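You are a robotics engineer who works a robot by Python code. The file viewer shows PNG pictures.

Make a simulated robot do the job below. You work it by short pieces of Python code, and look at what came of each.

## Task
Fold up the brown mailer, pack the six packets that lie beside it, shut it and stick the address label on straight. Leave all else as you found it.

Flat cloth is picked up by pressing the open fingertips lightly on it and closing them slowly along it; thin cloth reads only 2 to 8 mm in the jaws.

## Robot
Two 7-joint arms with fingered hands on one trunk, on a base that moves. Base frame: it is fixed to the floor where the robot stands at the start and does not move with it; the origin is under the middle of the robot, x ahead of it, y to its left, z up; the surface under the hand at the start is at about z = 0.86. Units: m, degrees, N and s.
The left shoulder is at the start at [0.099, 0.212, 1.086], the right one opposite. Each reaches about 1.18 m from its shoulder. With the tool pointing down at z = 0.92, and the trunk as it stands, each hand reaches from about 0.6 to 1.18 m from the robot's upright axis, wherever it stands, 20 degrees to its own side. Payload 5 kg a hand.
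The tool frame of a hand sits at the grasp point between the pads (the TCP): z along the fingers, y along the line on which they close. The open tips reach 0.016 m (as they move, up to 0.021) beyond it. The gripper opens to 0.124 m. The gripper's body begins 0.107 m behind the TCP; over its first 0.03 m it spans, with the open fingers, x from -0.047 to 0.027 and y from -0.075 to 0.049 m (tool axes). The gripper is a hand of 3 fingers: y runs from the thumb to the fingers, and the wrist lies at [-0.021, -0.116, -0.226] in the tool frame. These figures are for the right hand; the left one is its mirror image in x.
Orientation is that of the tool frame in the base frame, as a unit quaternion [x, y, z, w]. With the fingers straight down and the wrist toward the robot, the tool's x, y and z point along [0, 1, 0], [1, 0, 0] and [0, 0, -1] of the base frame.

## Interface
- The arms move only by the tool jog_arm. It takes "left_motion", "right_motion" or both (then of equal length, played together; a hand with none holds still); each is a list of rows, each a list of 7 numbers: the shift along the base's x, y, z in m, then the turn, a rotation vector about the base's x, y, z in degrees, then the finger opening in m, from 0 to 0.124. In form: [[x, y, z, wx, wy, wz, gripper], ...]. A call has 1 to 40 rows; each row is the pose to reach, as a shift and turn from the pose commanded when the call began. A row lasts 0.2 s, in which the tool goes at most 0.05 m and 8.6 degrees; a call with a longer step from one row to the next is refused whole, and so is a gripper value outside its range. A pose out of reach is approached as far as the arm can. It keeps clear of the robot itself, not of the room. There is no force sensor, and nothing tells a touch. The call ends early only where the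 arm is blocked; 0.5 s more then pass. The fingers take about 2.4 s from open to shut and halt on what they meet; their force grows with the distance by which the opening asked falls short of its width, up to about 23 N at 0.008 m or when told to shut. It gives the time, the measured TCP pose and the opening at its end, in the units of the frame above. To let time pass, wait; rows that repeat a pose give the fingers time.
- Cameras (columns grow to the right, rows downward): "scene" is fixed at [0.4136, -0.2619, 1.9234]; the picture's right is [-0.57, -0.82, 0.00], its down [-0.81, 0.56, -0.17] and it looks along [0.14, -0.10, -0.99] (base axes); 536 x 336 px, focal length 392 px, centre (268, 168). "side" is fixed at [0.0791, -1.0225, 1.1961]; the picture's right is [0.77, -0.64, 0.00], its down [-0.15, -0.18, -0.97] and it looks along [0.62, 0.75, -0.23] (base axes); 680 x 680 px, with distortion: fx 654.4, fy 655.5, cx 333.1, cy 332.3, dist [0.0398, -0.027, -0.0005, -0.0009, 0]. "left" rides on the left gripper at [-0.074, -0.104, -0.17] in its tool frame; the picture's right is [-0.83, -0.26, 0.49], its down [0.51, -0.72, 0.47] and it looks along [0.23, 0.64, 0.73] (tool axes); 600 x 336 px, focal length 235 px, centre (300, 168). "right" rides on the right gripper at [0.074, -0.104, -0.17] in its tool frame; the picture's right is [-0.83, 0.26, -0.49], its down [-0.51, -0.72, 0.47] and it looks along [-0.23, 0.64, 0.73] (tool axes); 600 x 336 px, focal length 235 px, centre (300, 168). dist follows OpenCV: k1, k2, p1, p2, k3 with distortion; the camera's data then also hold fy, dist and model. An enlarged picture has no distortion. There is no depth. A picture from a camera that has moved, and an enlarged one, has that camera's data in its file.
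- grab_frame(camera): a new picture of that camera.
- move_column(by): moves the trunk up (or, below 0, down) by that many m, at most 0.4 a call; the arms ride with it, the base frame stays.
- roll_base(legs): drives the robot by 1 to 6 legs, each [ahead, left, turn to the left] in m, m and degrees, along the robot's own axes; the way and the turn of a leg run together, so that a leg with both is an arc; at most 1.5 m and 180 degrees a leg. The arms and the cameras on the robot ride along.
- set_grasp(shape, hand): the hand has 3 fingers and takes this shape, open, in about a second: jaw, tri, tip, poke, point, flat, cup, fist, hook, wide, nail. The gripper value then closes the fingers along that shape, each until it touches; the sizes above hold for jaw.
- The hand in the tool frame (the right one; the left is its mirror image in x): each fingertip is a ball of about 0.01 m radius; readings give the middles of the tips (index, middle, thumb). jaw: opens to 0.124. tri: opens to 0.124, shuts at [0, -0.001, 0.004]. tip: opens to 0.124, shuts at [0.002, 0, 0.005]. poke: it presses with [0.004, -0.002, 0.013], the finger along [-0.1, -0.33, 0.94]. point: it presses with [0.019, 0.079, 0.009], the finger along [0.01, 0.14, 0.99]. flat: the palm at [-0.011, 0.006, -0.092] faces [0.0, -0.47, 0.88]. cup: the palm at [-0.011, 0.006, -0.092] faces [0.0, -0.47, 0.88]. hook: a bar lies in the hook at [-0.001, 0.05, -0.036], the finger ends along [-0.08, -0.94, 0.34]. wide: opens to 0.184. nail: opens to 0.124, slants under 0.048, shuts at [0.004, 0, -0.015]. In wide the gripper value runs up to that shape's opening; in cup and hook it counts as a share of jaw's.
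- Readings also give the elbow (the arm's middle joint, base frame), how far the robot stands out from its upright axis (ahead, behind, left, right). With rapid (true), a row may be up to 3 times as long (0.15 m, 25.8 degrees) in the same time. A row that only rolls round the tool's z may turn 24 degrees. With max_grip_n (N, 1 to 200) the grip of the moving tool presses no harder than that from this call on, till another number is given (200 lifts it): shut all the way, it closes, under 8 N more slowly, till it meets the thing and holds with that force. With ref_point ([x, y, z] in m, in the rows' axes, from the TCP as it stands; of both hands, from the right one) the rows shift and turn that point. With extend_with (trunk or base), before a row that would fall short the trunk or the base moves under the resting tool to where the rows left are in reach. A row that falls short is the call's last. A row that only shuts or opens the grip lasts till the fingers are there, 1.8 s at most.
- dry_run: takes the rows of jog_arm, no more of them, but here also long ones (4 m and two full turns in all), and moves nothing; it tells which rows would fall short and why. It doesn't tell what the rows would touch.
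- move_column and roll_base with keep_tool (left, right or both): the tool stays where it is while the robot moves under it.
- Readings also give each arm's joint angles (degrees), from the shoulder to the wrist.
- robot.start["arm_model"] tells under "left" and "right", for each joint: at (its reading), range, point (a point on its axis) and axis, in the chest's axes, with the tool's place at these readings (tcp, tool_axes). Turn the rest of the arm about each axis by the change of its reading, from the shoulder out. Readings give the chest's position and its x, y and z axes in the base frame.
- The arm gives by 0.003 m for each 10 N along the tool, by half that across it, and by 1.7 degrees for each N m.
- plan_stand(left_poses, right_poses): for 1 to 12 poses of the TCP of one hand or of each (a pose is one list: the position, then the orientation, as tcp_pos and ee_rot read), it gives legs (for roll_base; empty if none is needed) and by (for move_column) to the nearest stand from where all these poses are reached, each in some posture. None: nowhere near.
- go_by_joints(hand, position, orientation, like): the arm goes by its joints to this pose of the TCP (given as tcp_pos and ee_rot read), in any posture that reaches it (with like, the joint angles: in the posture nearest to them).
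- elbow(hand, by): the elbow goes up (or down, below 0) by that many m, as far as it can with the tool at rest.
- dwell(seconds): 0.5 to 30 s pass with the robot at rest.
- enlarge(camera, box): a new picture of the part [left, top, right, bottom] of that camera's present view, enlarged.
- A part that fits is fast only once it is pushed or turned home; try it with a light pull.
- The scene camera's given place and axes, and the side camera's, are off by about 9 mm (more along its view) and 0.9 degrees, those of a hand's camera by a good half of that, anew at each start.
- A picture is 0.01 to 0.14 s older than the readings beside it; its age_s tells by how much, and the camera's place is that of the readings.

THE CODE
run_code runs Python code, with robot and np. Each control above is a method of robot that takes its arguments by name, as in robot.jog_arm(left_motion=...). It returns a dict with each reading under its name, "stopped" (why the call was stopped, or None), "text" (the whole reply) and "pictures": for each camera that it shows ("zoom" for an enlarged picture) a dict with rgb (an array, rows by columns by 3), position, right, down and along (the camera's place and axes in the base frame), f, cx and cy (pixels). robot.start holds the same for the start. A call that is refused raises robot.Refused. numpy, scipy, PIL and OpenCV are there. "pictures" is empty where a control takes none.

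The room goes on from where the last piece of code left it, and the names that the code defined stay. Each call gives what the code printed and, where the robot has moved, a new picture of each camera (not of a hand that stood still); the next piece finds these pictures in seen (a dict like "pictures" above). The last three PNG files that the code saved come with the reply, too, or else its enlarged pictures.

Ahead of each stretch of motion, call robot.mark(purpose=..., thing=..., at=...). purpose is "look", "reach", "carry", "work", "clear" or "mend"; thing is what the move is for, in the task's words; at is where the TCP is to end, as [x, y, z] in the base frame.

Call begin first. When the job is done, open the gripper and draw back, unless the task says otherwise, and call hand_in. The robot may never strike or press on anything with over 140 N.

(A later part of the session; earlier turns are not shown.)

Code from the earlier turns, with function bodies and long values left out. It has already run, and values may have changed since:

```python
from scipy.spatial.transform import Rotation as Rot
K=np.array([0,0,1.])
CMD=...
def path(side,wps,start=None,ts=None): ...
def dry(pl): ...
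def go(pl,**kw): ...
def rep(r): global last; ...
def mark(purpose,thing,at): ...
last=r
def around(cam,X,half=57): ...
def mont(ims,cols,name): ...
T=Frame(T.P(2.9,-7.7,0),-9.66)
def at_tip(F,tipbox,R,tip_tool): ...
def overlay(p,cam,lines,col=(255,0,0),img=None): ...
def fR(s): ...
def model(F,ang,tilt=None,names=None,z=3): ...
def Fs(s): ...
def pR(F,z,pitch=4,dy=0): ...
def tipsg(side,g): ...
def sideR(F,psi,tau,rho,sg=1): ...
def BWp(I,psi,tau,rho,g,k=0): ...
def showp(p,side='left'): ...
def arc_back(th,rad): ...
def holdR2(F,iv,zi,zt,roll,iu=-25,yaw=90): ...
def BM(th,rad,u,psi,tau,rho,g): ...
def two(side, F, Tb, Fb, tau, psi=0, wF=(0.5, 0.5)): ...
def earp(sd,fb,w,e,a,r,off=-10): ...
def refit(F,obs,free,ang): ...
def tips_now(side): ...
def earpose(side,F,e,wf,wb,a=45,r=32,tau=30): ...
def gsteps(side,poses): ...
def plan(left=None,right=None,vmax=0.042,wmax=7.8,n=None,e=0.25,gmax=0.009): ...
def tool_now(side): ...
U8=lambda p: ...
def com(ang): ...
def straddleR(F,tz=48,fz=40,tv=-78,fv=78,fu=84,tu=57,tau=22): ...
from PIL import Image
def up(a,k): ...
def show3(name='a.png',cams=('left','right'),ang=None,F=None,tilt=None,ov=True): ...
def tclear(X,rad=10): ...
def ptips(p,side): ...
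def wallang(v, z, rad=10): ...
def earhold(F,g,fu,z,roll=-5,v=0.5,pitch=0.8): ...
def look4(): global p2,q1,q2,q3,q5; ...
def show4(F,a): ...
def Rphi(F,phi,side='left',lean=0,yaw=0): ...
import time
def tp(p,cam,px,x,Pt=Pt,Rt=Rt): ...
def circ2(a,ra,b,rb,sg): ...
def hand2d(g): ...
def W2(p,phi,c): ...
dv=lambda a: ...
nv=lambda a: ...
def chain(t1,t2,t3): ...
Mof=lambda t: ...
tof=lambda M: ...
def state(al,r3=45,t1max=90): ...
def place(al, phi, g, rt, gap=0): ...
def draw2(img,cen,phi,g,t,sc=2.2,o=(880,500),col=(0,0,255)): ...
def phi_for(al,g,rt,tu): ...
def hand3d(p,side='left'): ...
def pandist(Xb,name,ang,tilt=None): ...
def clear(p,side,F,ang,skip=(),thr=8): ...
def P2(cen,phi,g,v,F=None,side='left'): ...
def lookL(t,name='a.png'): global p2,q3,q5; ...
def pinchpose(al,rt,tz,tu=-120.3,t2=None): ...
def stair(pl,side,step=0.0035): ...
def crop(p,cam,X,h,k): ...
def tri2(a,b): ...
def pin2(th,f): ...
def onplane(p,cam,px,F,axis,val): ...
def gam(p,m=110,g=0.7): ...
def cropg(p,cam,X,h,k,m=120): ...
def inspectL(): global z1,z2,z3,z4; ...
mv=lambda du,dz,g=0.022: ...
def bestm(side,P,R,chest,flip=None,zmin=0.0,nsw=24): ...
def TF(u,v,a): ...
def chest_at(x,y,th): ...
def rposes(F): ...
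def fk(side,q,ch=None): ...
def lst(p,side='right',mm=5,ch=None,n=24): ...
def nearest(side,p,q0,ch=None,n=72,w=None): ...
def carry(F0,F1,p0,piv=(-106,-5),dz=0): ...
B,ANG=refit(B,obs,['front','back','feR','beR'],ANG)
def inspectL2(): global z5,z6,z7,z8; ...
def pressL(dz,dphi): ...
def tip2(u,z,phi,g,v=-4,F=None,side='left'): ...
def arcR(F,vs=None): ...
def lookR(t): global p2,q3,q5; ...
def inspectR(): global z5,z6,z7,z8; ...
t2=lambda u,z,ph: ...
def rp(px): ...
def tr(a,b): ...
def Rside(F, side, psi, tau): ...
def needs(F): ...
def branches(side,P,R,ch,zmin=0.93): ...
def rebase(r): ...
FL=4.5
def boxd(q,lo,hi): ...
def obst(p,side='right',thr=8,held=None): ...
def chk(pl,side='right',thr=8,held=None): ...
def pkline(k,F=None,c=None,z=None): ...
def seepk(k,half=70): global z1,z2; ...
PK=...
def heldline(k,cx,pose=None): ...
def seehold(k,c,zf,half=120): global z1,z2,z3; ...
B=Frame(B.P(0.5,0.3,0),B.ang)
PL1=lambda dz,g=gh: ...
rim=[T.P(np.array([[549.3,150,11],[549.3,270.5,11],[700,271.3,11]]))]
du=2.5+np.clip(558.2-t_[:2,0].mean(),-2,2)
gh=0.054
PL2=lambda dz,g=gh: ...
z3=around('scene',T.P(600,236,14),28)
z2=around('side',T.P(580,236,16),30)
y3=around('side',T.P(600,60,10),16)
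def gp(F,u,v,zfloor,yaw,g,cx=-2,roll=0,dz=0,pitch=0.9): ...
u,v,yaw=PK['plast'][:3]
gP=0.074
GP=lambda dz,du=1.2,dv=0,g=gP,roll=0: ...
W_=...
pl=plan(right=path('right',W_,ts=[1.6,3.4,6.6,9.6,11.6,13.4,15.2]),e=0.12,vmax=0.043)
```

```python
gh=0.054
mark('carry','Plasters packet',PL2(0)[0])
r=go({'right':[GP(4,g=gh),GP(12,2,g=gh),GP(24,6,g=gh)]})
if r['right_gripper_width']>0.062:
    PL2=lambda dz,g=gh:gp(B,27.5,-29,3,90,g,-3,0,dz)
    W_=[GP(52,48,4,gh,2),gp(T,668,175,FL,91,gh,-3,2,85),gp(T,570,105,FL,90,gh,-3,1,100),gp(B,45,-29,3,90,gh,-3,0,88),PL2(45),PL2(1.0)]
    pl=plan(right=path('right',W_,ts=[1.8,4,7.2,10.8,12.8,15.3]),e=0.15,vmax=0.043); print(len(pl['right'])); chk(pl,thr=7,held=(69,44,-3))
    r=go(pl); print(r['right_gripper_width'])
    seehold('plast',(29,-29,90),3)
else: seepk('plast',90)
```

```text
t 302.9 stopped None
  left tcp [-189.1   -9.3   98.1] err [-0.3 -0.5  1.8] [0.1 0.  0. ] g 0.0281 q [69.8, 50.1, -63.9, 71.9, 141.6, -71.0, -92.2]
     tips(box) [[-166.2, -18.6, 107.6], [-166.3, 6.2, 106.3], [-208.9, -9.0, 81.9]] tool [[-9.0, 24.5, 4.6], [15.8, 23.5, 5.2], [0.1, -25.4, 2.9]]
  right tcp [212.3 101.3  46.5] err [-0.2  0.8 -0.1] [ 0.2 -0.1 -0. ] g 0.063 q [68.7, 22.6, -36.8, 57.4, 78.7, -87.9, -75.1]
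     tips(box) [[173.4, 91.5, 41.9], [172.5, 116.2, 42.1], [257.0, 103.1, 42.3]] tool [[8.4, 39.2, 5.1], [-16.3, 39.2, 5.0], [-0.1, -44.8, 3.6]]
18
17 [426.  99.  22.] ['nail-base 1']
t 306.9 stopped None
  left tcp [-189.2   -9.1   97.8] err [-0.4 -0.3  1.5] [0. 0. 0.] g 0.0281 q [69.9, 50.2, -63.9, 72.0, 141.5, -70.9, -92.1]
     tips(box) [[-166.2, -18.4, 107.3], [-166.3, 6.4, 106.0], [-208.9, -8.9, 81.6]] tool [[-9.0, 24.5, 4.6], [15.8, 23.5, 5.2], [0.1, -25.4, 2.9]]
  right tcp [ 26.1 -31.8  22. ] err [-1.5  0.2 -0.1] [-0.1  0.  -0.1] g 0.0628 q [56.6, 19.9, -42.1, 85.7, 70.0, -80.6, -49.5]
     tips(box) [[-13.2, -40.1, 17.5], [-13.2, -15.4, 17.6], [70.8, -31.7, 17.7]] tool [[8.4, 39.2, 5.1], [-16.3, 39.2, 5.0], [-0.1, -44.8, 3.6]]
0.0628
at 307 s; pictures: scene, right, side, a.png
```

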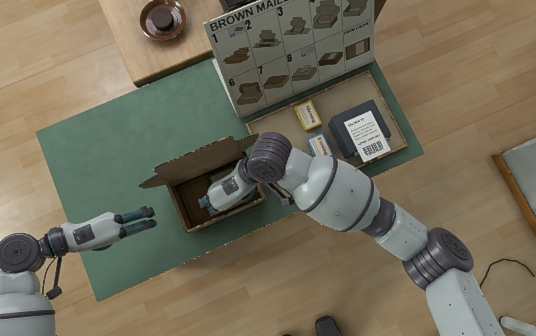

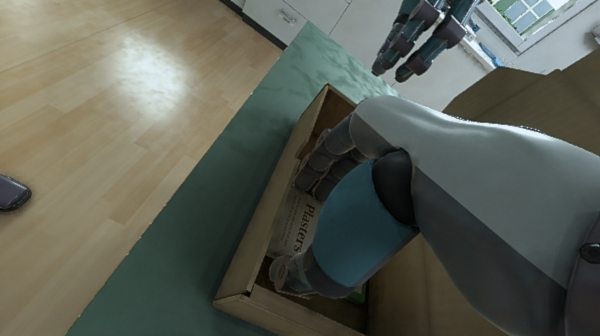

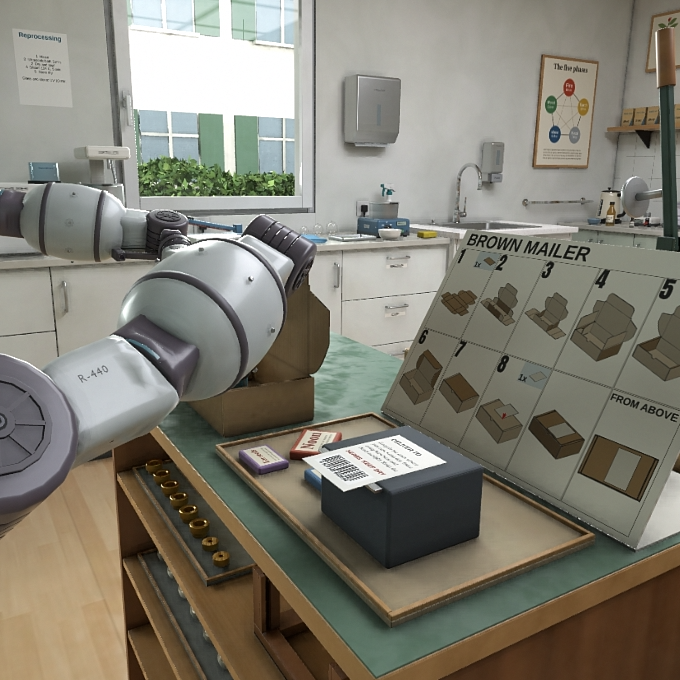

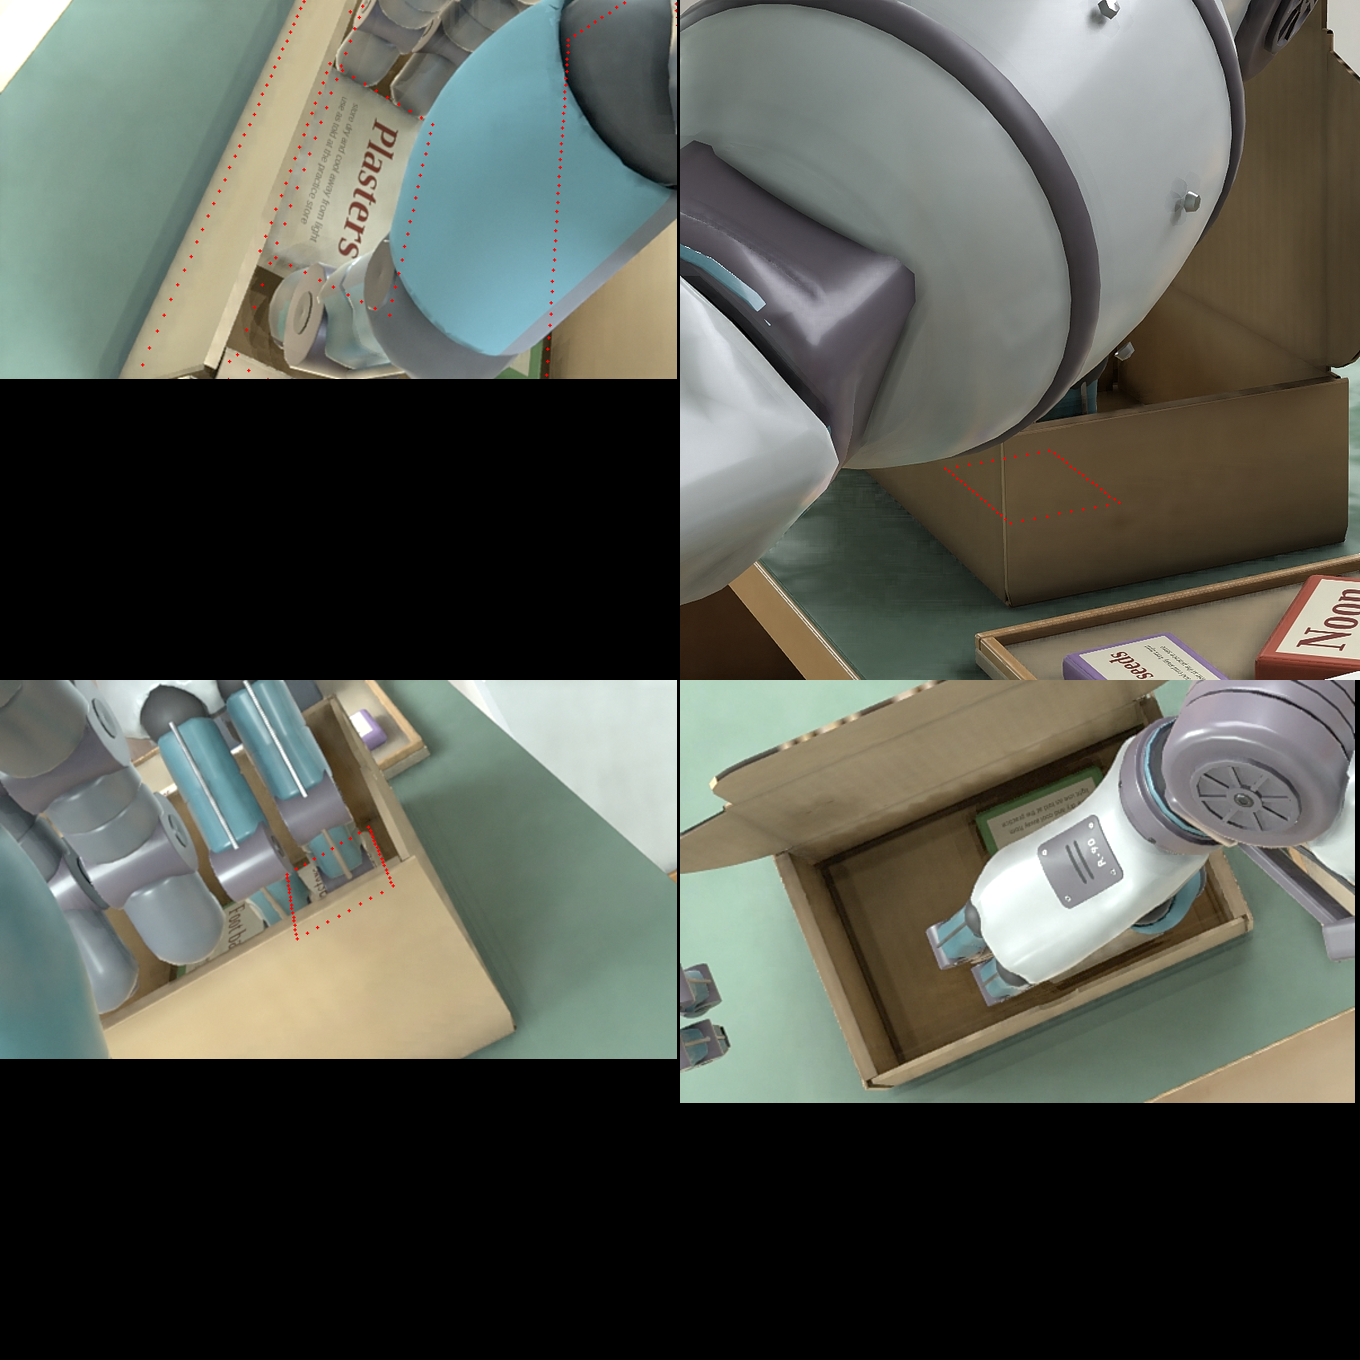

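```python
u,v,yaw=PK['ear'][:3]; gE=0.068
GE=lambda dz,du=0,dv=0,g=gE:gp(T,u+du,v+dv,FL,yaw,g,-3.5,0,dz)
r=go({'right':[PL2(1.0,0.072)]})
W_=[PL2(40,0.072),gp(B,45,-31,3,90,0.072,-3,0,84),gp(T,575,80,FL,91,gE,-3,0,88),GE(45,-2),GE(-1.5)]
pl=stair(plan(right=path('right',W_,ts=[1.7,3.4,6.6,8.6,11]),e=0.15,vmax=0.043),'right'); print(len(pl['right'])); chk(pl,thr=7)
pl['right']+=[GE(-1.5,g=0.045)]
dry(pl); mark('reach','Ear seeds packet',GE(0)[0]); r=go(pl,max_grip_n=10); time.sleep(0.6); print(T.inv(tips_now('right')).round(1))
def seebox(lines=()):
    global zb
    zb=around('scene',B.P(0,0,20),62); ln=model(B,ANG,names=['topL','topR','front'])
    for k,c,zf in lines: ln+=pkline(k,B,c,zf+PK[k][5])
    Image.fromarray(up(overlay(zb,'scene',ln,img=gam(zb,130)),2)).save('b.png')
seepk('ear',90); seebox([('foot',(29,23.5,90),3),('plast',(29,-29,90),3)])
```

```text
t 308.1 stopped None
  left tcp [-189.1   -9.2   95.8] err [-0.3 -0.4 -0.5] [0. 0. 0.] g 0.0281 q [69.9, 50.2, -63.9, 72.0, 141.6, -71.0, -92.1]
     tips(box) [[-166.2, -18.5, 105.3], [-166.3, 6.3, 104.0], [-208.9, -9.0, 79.6]] tool [[-9.0, 24.5, 4.6], [15.8, 23.5, 5.2], [0.1, -25.4, 2.9]]
  right tcp [ 26.1 -31.9  21.9] err [-1.5  0.1 -0.2] [-0.1  0.  -0.1] g 0.0725 q [56.5, 19.9, -42.1, 85.7, 70.0, -80.6, -49.5]
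     tips(box) [[-19.2, -40.1, 17.0], [-18.3, -15.9, 17.7], [74.9, -31.1, 18.5]] tool [[8.3, 45.2, 5.6], [-15.9, 44.4, 4.9], [-0.9, -48.8, 2.6]]
15
16 rows: every row is in reach
right fingertips at the last pose, as now bent (base frame): [[0.479, -0.37, 0.875], [0.503, -0.374, 0.875], [0.474, -0.464, 0.876]]
t 312.2 stopped None
  left tcp [-188.1  -10.8   96.2] err [ 0.7 -1.9 -0.1] [0. 0. 0.] g 0.0281 q [69.9, 50.2, -63.9, 72.0, 141.6, -71.0, -92.2]
     tips(box) [[-165.1, -20.0, 105.7], [-165.2, 4.8, 104.4], [-207.8, -10.5, 80.0]] tool [[-9.0, 24.5, 4.6], [15.8, 23.5, 5.2], [0.1, -25.4, 2.9]]
  right tcp [216.4 -64.3  24.4] err [1.1 0.3 3.3] [ 0.1 -0.7 -0.4] g 0.0591 q [49.6, 35.5, -33.5, 92.6, 79.3, -84.7, -59.2]
     tips(box) [[179.6, -71.9, 20.0], [178.8, -49.6, 20.0], [259.2, -64.0, 20.5]] tool [[7.2, 36.8, 4.5], [-15.1, 37.4, 4.6], [0.3, -42.9, 3.7]]
[[576.8  58.7  16.7]
 [574.9  81.7  16.7]
 [655.4  68.   16.7]]
at 312 s; pictures: scene, right, side, a.png, b.png
```

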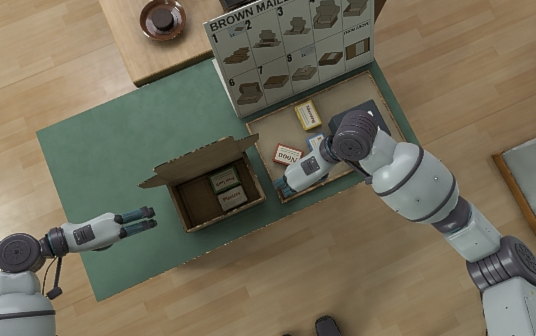

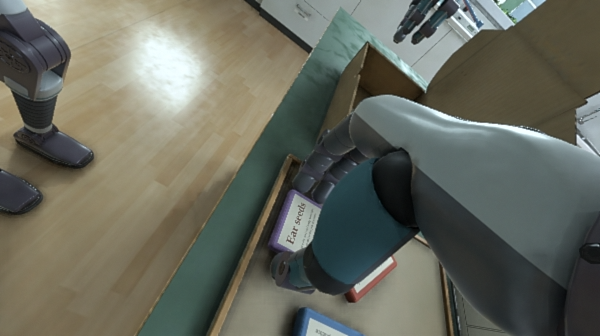

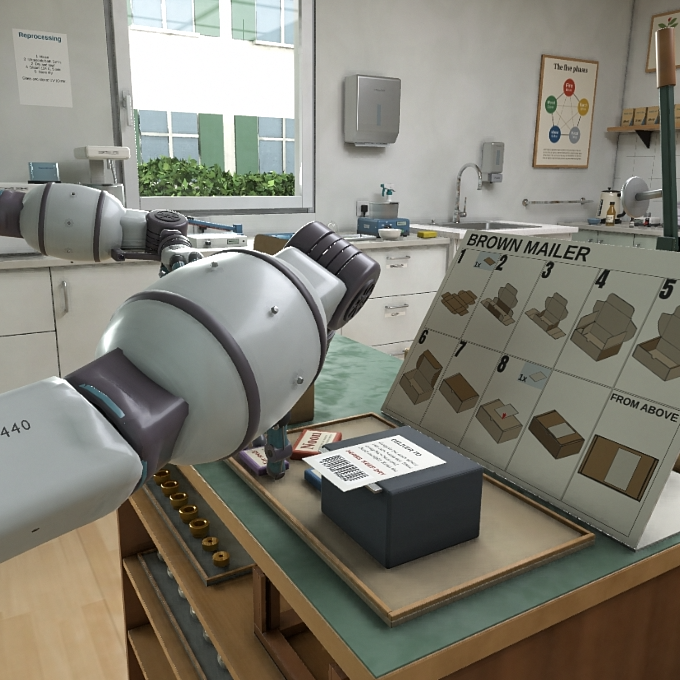

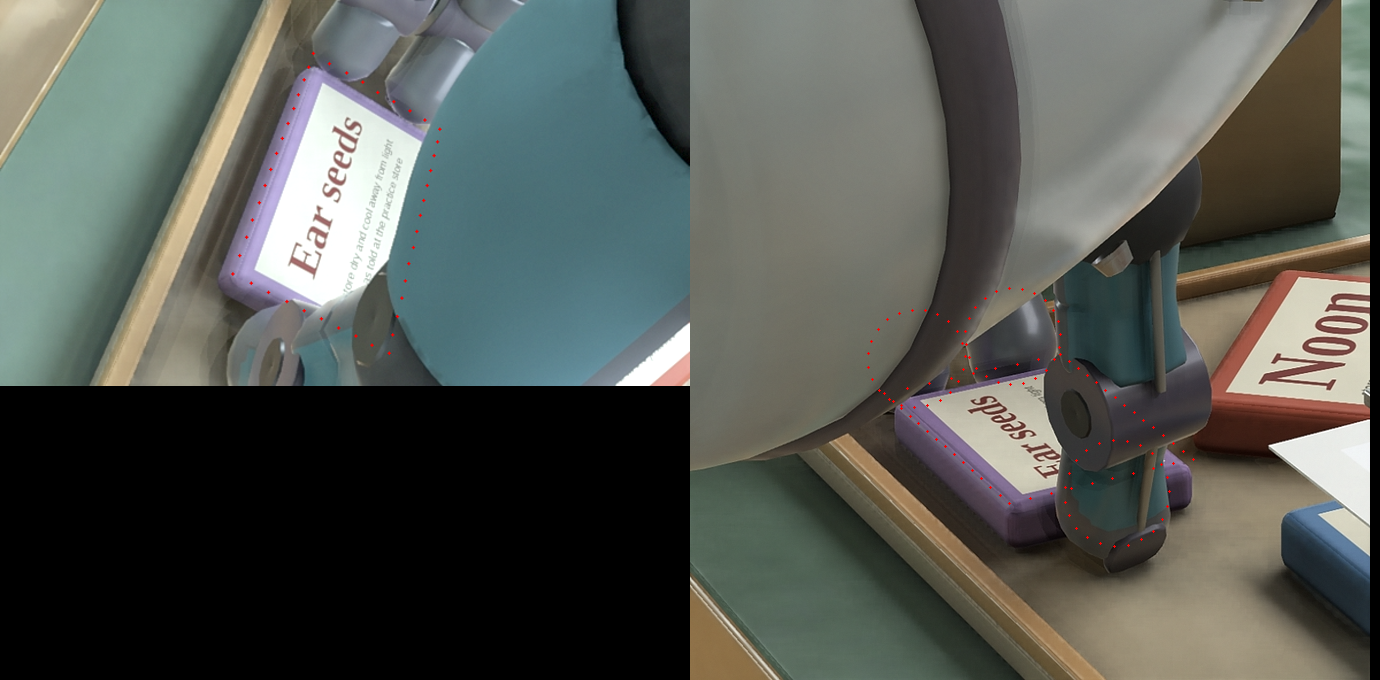

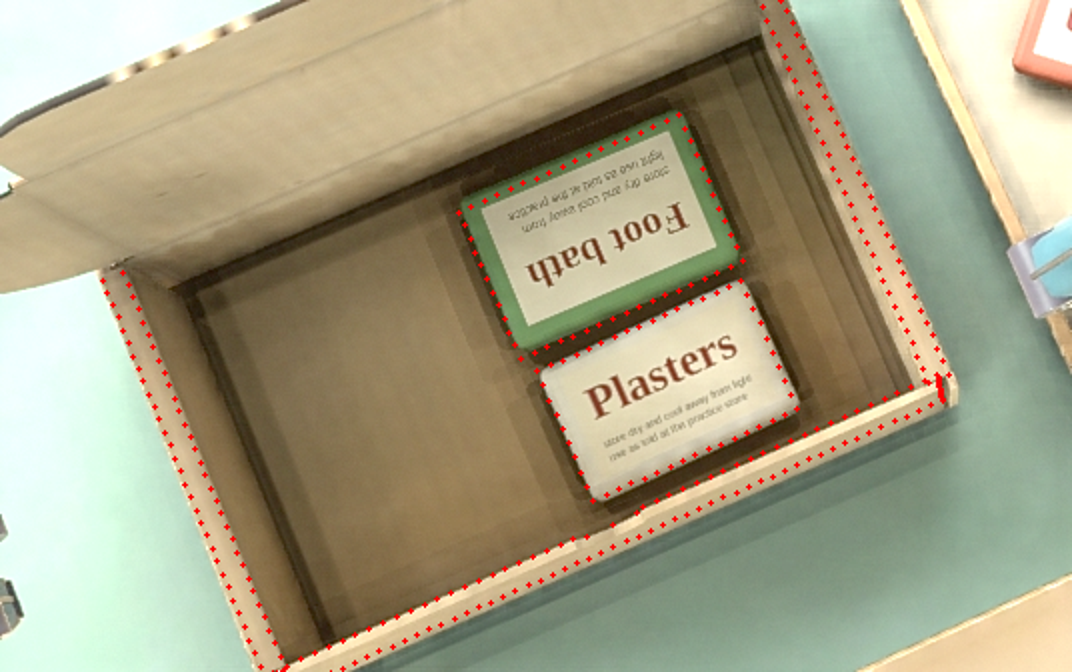

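```python
gh=0.045
PL3=lambda dz,g=gh:gp(B,27.5,-29,15,90,g,-3.5,0,dz)
mark('carry','Ear seeds packet',PL3(0)[0])
r=go({'right':[GE(4,g=gh),GE(12,g=gh),GE(26,g=gh)]})
if r['right_gripper_width']>0.051:
    W_=[GE(62,-4,2,gh),gp(T,570,85,FL,91,gh,-3.5,0,90),gp(B,45,-29,3,90,gh,-3.5,0,84),PL3(36),PL3(2.0)]
    pl=plan(right=path('right',W_,ts=[1.3,3,6.2,8,10.3]),e=0.15,vmax=0.043); print(len(pl['right'])); chk(pl,thr=7,held=(60,40,-3.5))
    r=go(pl); print(r['right_gripper_width'])
    seehold('ear',(29,-29,90),15)
else: seepk('ear',90)
```

```text
t 313.4 stopped None
  left tcp [-188.7   -9.    96.4] err [ 0.1 -0.2  0.1] [0. 0. 0.] g 0.0281 q [69.9, 50.2, -63.9, 72.0, 141.5, -70.9, -92.1]
     tips(box) [[-165.7, -18.3, 105.9], [-165.8, 6.5, 104.6], [-208.4, -8.8, 80.2]] tool [[-9.0, 24.5, 4.6], [15.8, 23.5, 5.2], [0.1, -25.4, 2.9]]
  right tcp [214.8 -63.3  48.3] err [-0.5  1.2 -0.3] [-0.  -0.3  0.2] g 0.0532 q [50.8, 35.9, -32.8, 93.8, 80.7, -86.3, -57.9]
     tips(box) [[179.0, -72.6, 42.9], [178.2, -48.5, 43.3], [253.6, -62.5, 43.8]] tool [[8.5, 35.9, 5.8], [-15.6, 36.2, 5.3], [0.0, -38.9, 4.1]]
13
t 316.5 stopped None
  left tcp [-188.8   -9.2   96.8] err [ 0.1 -0.3  0.5] [0. 0. 0.] g 0.0281 q [69.9, 50.2, -63.9, 72.0, 141.6, -71.0, -92.1]
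     tips(box) [[-165.8, -18.4, 106.3], [-165.9, 6.4, 105.0], [-208.5, -8.9, 80.6]] tool [[-9.0, 24.5, 4.6], [15.8, 23.5, 5.2], [0.1, -25.4, 2.9]]
  right tcp [ 27.  -32.8  34.6] err [-0.6 -0.3 -0.5] [-0.2 -0.2 -0.1] g 0.0534 q [57.2, 20.1, -42.0, 86.6, 70.1, -81.5, -48.4]
     tips(box) [[-9.0, -41.3, 29.2], [-9.2, -17.2, 29.7], [65.8, -32.9, 30.0]] tool [[8.5, 35.9, 5.8], [-15.6, 36.2, 5.3], [0.0, -38.9, 4.1]]
0.0534
at 316 s; pictures: scene, right, side, a.png
```

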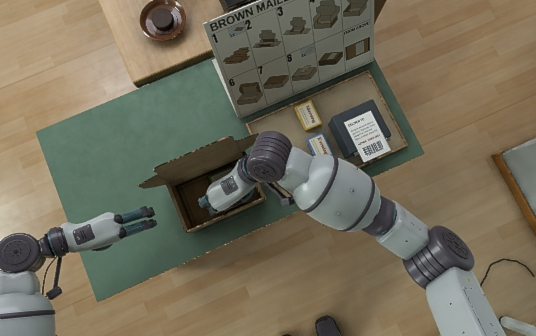

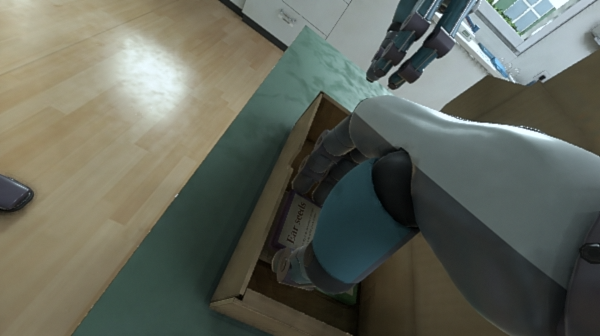

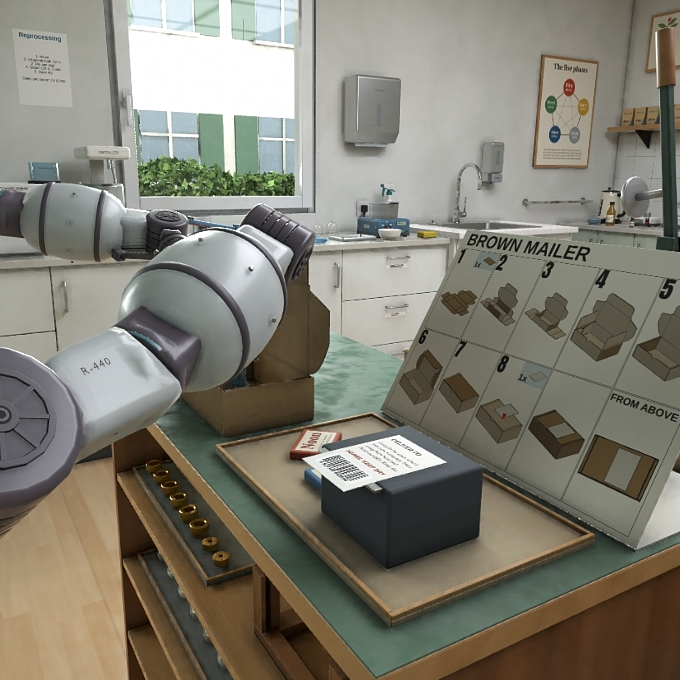

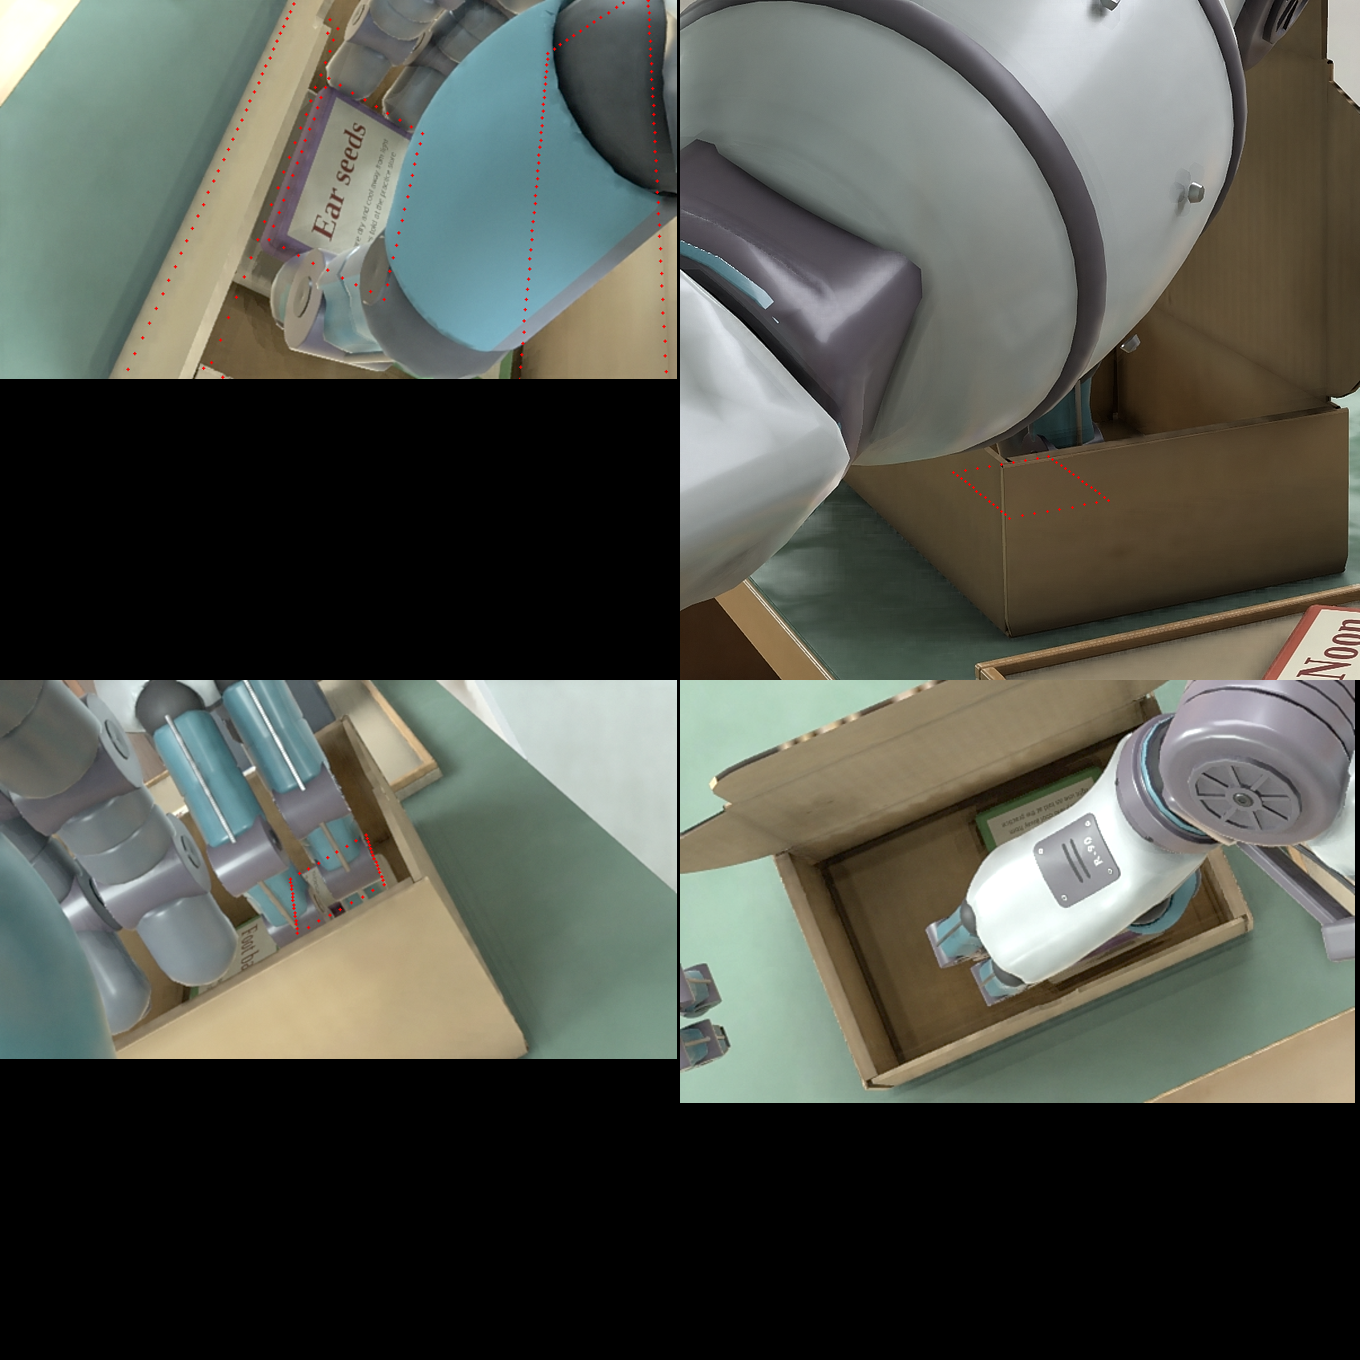

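```python
P_=np.array(last['right_tcp_pos']); R_=Rot.from_quat(last['right_ee_rot'])
z1=around('scene',B.P(-30,-28,70),22); z2=around('left',B.P(-35,-28,70),55); z3=around('side',B.P(75,-32,70),22); z4=around('right',B.P(72,-32,55),60)
def tl(pts): return [P_+R_.apply(np.array(L,float)/1000) for L in pts]
lines=tl([[(30,y,-40),(-35,y,-40)] for y in (50,60,70)]); lth=tl([[(20,y,-20),(-20,y,-20)] for y in (-50,-60)]+[[(0,-60,-20),(0,-60,-60)]])
mont([up(overlay(z1,'scene',lines,img=gam(z1,190)),1.26),up(overlay(z2,'left',lines,img=gam(z2,190)),1.13),overlay(z3,'side',lth,img=gam(z3,150)),up(overlay(z4,'right',lth,img=gam(z4,190)),1.13)],2,'a.png')
```

```text
at 316 s; pictures: a.png
```

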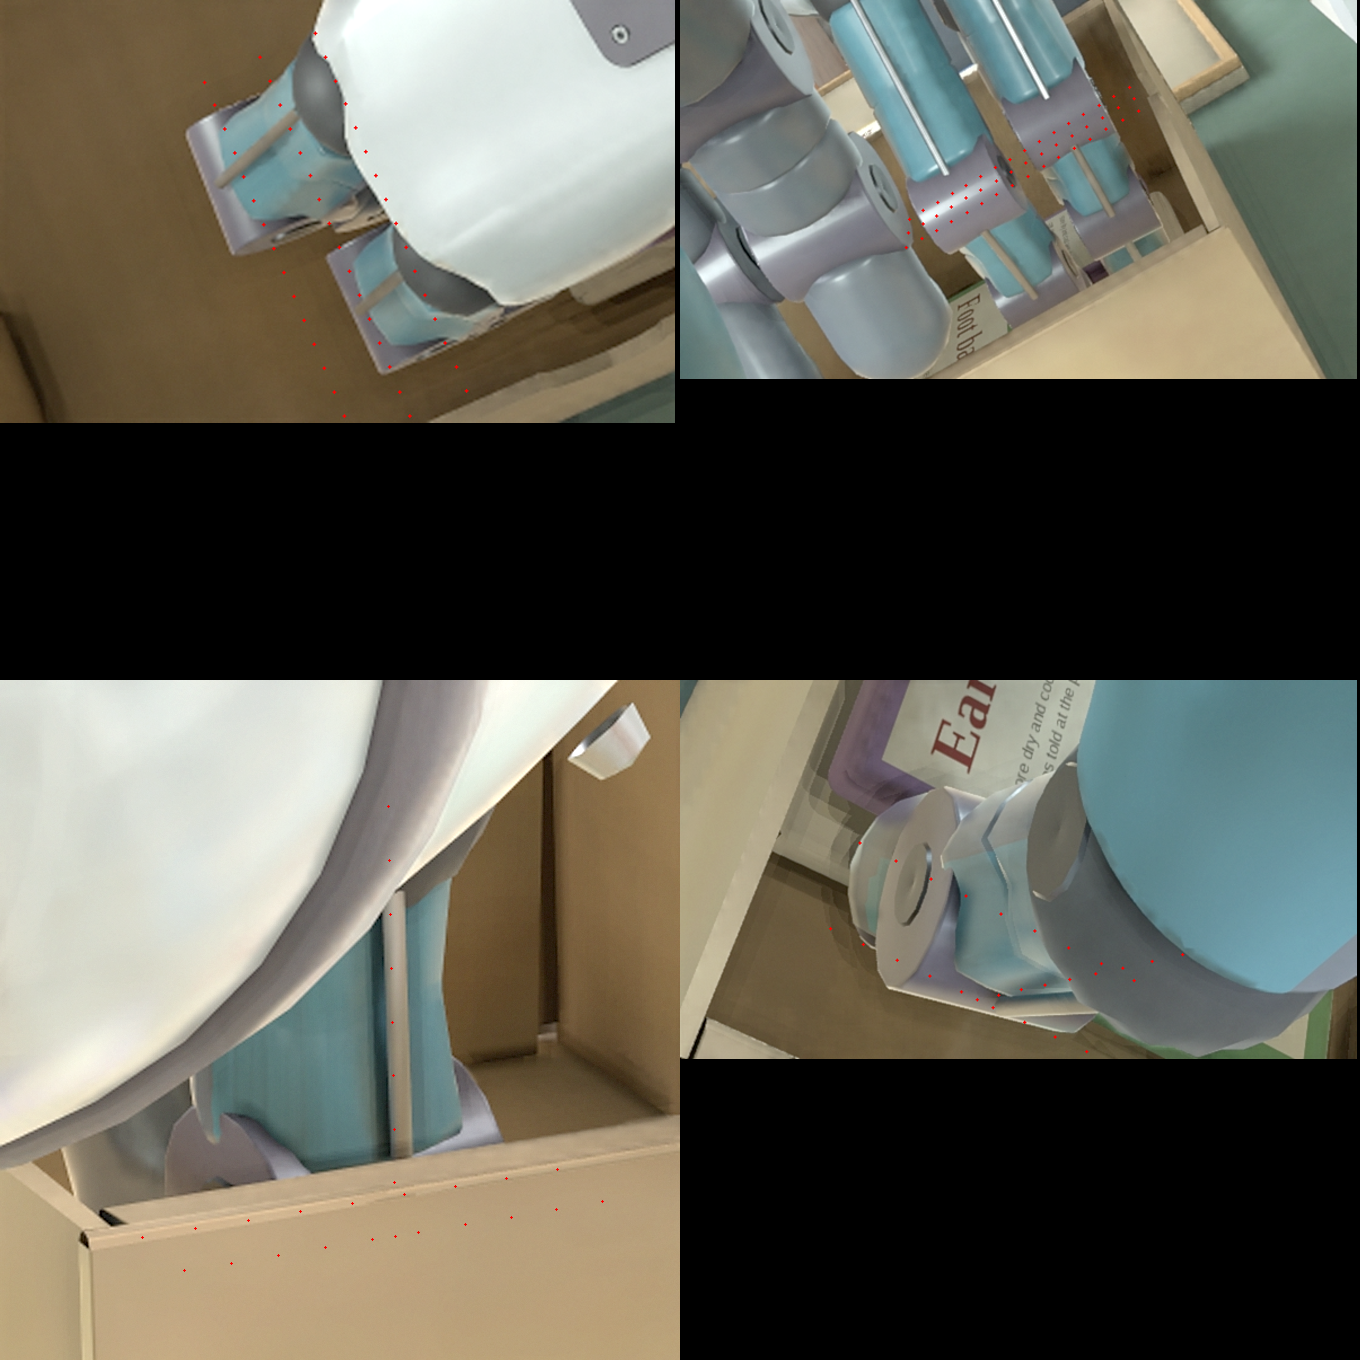

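```python
u,v,yaw=PK['morn'][:3]
GM=lambda dz,du=0,dv=0,g=0.06:gp(T,u+du,v+dv,FL,yaw,g,2,0,dz)
r=go({'right':[PL3(2.0,0.063)]})
W_=[PL3(36,0.063),gp(B,48,-29,3,90,0.066,-3,0,90),gp(T,590,120,FL,90,0.08,0,0,108),gp(T,690,205,FL,89.5,0.1,2,0,104),GM(80,-4,0,0.11)]
pl=plan(right=path('right',W_,ts=[1.4,3.2,6.8,10,11.5]),e=0.15,vmax=0.043); print(len(pl['right'])); chk(pl,thr=8); stair(pl,'right')
dry(pl); mark('reach','Morning packet',GM(0)[0]); r=go(pl)
r=robot.set_grasp(shape='tip',hand='right'); CMD['right'][2]=0.124; rep(r)
seepk('morn',110); seebox([('foot',(29,23.5,90),3),('ear',(29,-29,90),15)])
Image.fromarray(U8(around('side',CMD['right'][0]+K*0.05,70))).save('c.png')
```

```text
t 317.7 stopped None
  left tcp [-188.7   -9.1   96.6] err [ 0.1 -0.3  0.3] [0. 0. 0.] g 0.0281 q [69.9, 50.2, -63.9, 72.0, 141.6, -71.0, -92.1]
     tips(box) [[-165.7, -18.4, 106.1], [-165.8, 6.4, 104.8], [-208.4, -8.9, 80.4]] tool [[-9.0, 24.5, 4.6], [15.8, 23.5, 5.2], [0.1, -25.4, 2.9]]
  right tcp [ 27.  -32.8  34.4] err [-0.6 -0.3 -0.7] [-0.1 -0.2 -0.1] g 0.0631 q [57.2, 20.1, -42.0, 86.7, 70.1, -81.4, -48.4]
     tips(box) [[-14.2, -41.1, 30.0], [-14.5, -16.6, 30.0], [69.9, -32.9, 30.1]] tool [[8.4, 41.1, 4.9], [-16.1, 41.5, 4.9], [0.0, -43.0, 3.8]]
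15
15 rows: every row is in reach
right fingertips at the last pose, as now bent (base frame): [[0.622, -0.492, 0.956], [0.646, -0.497, 0.956], [0.615, -0.576, 0.956]]
t 321.2 stopped None
  left tcp [-188.7   -9.1   96.8] err [ 0.1 -0.3  0.5] [0. 0. 0.] g 0.0281 q [69.9, 50.2, -63.9, 72.0, 141.5, -70.9, -92.1]
     tips(box) [[-165.7, -18.4, 106.3], [-165.8, 6.4, 105.0], [-208.4, -8.9, 80.6]] tool [[-9.0, 24.5, 4.6], [15.8, 23.5, 5.2], [0.1, -25.4, 2.9]]
  right tcp [308.1  96.9 102.8] err [0.2 0.6 0.2] [-0.2  0.1  0.2] g 0.1104 q [70.1, 29.4, -32.9, 59.7, 81.6, -93.2, -74.7]
     tips(box) [[243.1, 88.3, 99.0], [243.7, 113.5, 98.3], [374.2, 96.5, 97.9]] tool [[9.1, 64.8, 5.0], [-16.1, 64.4, 5.6], [-0.1, -66.2, 3.7]]
t 322.1 stopped None
  left tcp [-188.7   -9.1   96.5] err [ 0.1 -0.3  0.2] [0. 0. 0.] g 0.0281 q [69.9, 50.2, -63.9, 72.0, 141.6, -71.0, -92.1]
     tips(box) [[-165.7, -18.4, 106.0], [-165.8, 6.4, 104.7], [-208.4, -8.9, 80.3]] tool [[-9.0, 24.5, 4.6], [15.8, 23.5, 5.2], [0.1, -25.4, 2.9]]
  right tcp [307.8  97.  102.4] err [-0.   0.6 -0.2] [-0.1  0.1  0.2] g 0.1172 q [70.0, 29.4, -33.0, 59.8, 81.5, -93.1, -74.7]
     tips(box) [[239.0, 97.7, 99.7], [312.5, 109.8, 154.8], [379.9, 97.3, 99.1]] tool [[-0.2, 68.8, 3.9], [-12.8, -3.6, -52.5], [-0.9, -72.1, 2.0]]
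at 324 s; pictures: scene, right, side, a.png, b.png, c.png
```

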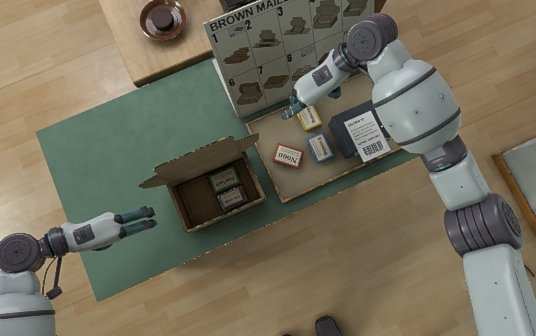

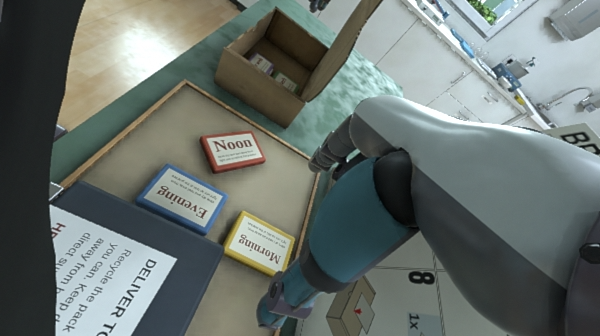

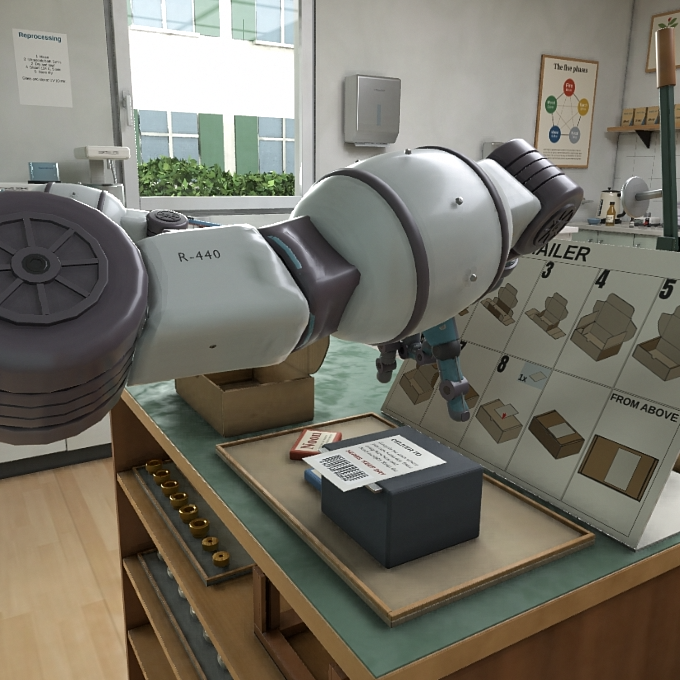

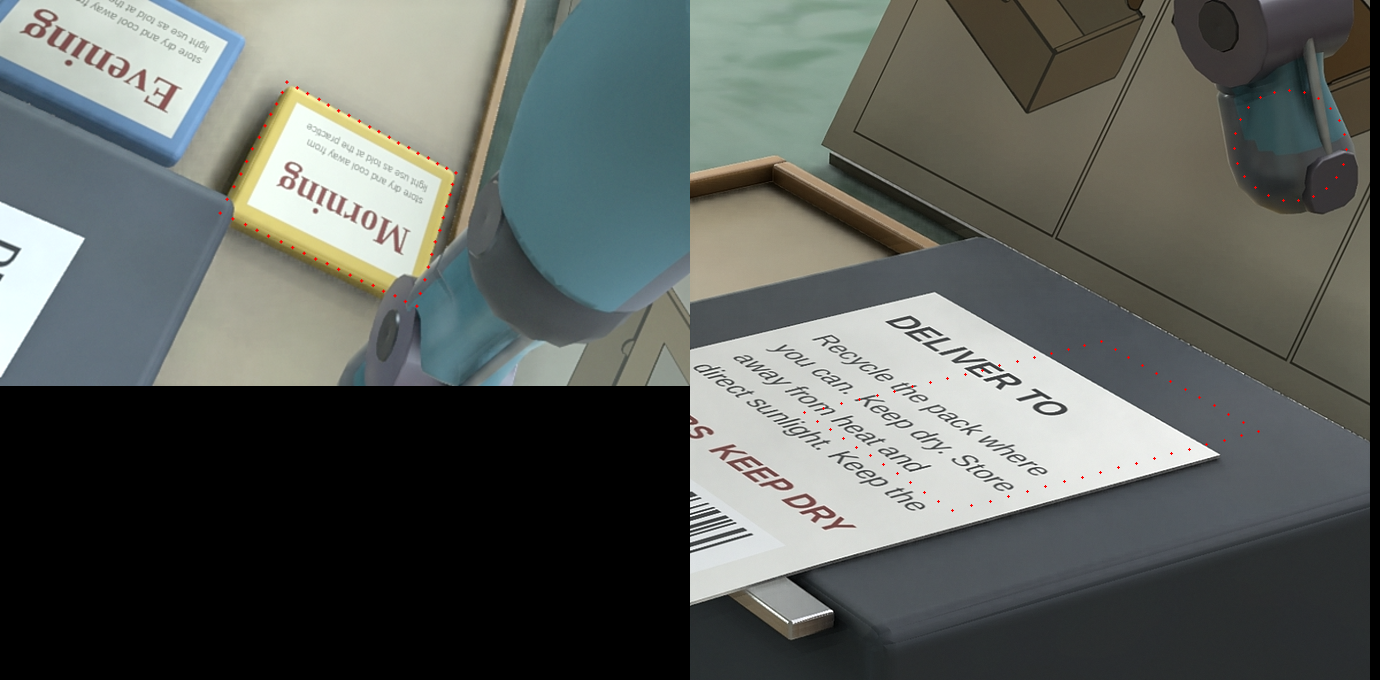

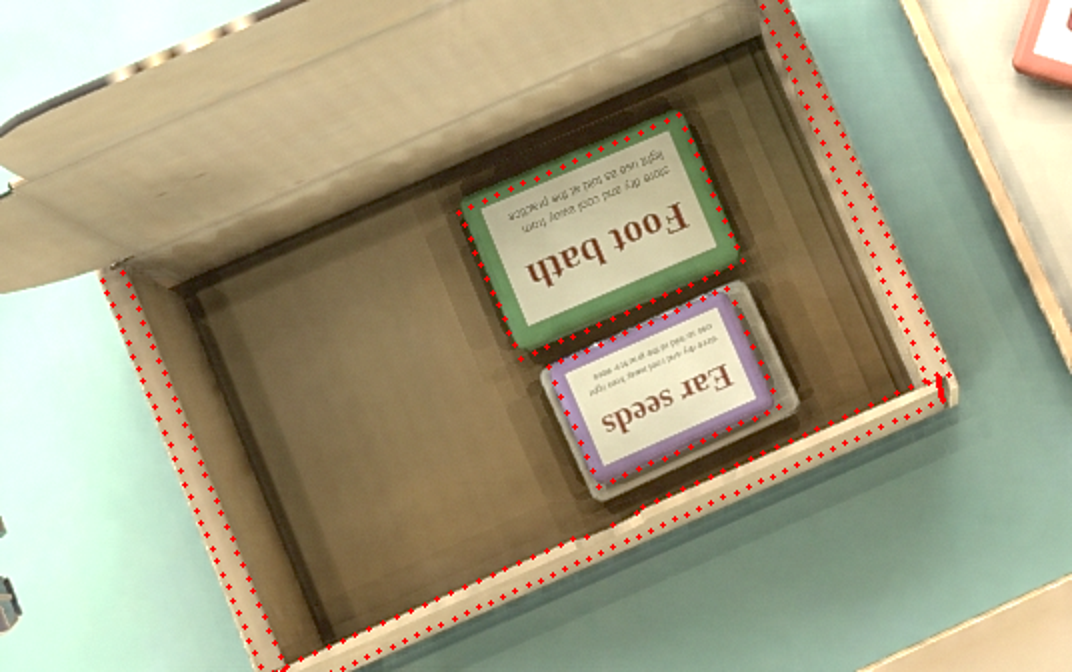

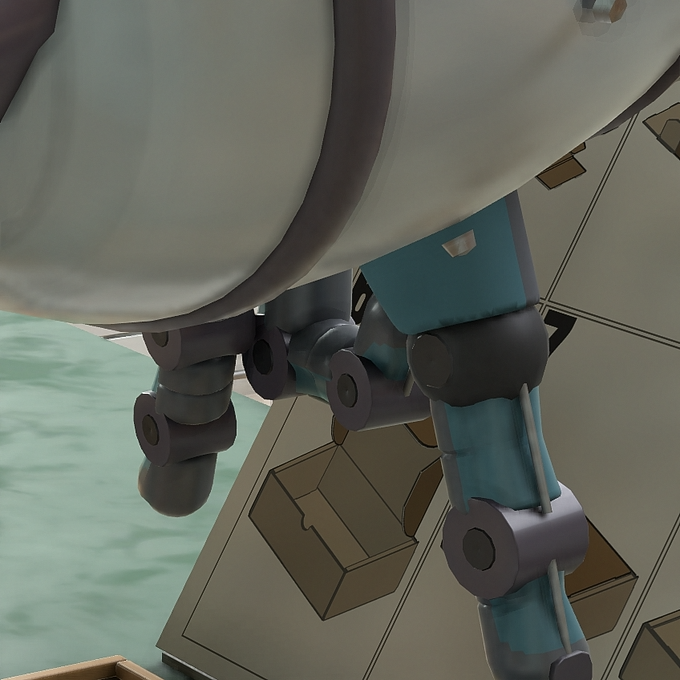

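```python
PK['morn']=(711.5,225.3,89.2,51,75,14); u,v,yaw=PK['morn'][:3]
GM=lambda dz,du=0,dv=0,g=0.06:gp(T,u+du,v+dv,FL,yaw,g,0.3,0,dz)
pl={'right':[GM(dz,du,0,g) for dz,du,g in ((74,-3,0.11),(62,-2,0.098),(48,-1,0.086),(34,0,0.074),(22,0,0.062),(12,0,0.062),(4,0,0.062),(-0.7,0,0.062))]+[GM(-0.7,g=0.035)]}
dry(pl); r=go(pl,max_grip_n=10); time.sleep(0.5)
gh=0.035; PL4=lambda dz,g=gh,v0=0.5,yaw=0,u0=-50.5:gp(B,u0,v0,3,yaw,g,0.3,0,dz)
mark('carry','Morning packet',PL4(0)[0])
r=go({'right':[GM(4,g=gh),GM(12,g=gh),GM(26,g=gh)]}); time.sleep(0.2)
z1=around('right',CMD['right'][0]-K*0.01,90); z2=around('scene',CMD['right'][0]+K*0.02,35); P_=np.array(last['right_tcp_pos']); R_=Rot.from_quat(last['right_ee_rot'])
lines=tl([[(30,y,-40),(-35,y,-40)] for y in (50,60)])
mont([up(overlay(z1,'right',pkline('morn',z=18.7+26.7),img=gam(z1,200)),1.13),up(overlay(z2,'scene',lines+pkline('morn',z=18.7+26.7),img=gam(z2,200)),1.26)],2,'a.png')
```

```text
9 rows: every row is in reach
right fingertips at the last pose, as now bent (base frame): [[0.633, -0.471, 0.877], [0.632, -0.546, 0.937], [0.607, -0.609, 0.877]]
t 328.5 stopped None
  left tcp [-187.9   -8.8   97.2] err [0.9 0.1 0.9] [0. 0. 0.] g 0.0281 q [69.9, 50.2, -63.9, 72.0, 141.6, -71.0, -92.2]
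     tips(box) [[-165.0, -18.1, 106.7], [-165.1, 6.7, 105.4], [-207.7, -8.5, 81.0]] tool [[-9.0, 24.5, 4.6], [15.8, 23.5, 5.2], [0.1, -25.4, 2.9]]
  right tcp [312.5  94.6  23.8] err [ 0.  -0.   1.9] [-0.  -0.4  0.1] g 0.0454 q [67.0, 27.6, -33.5, 54.4, 79.5, -89.0, -80.7]
     tips(box) [[279.7, 93.8, 18.4], [317.3, 107.1, 80.8], [349.3, 94.6, 20.1]] tool [[1.1, 32.8, 5.7], [-12.5, -4.2, -57.0], [-0.3, -36.8, 3.4]]
t 329.6 stopped None
  left tcp [-188.4   -8.8   96.9] err [0.4 0.1 0.6] [0. 0. 0.] g 0.0281 q [69.9, 50.2, -63.9, 72.0, 141.6, -71.0, -92.1]
     tips(box) [[-165.5, -18.1, 106.4], [-165.6, 6.7, 105.1], [-208.2, -8.5, 80.7]] tool [[-9.0, 24.5, 4.6], [15.8, 23.5, 5.2], [0.1, -25.4, 2.9]]
  right tcp [312.3  94.7  47.9] err [-0.2  0.1 -0.7] [-0.1  0.2  0.2] g 0.0443 q [67.5, 28.3, -32.8, 56.6, 80.1, -90.5, -78.9]
     tips(box) [[282.3, 94.2, 43.4], [318.4, 106.3, 115.2], [349.0, 94.7, 43.8]] tool [[0.7, 29.9, 5.1], [-11.5, -4.7, -67.4], [-0.3, -36.8, 3.4]]
at 330 s; pictures: scene, right, side, a.png
```

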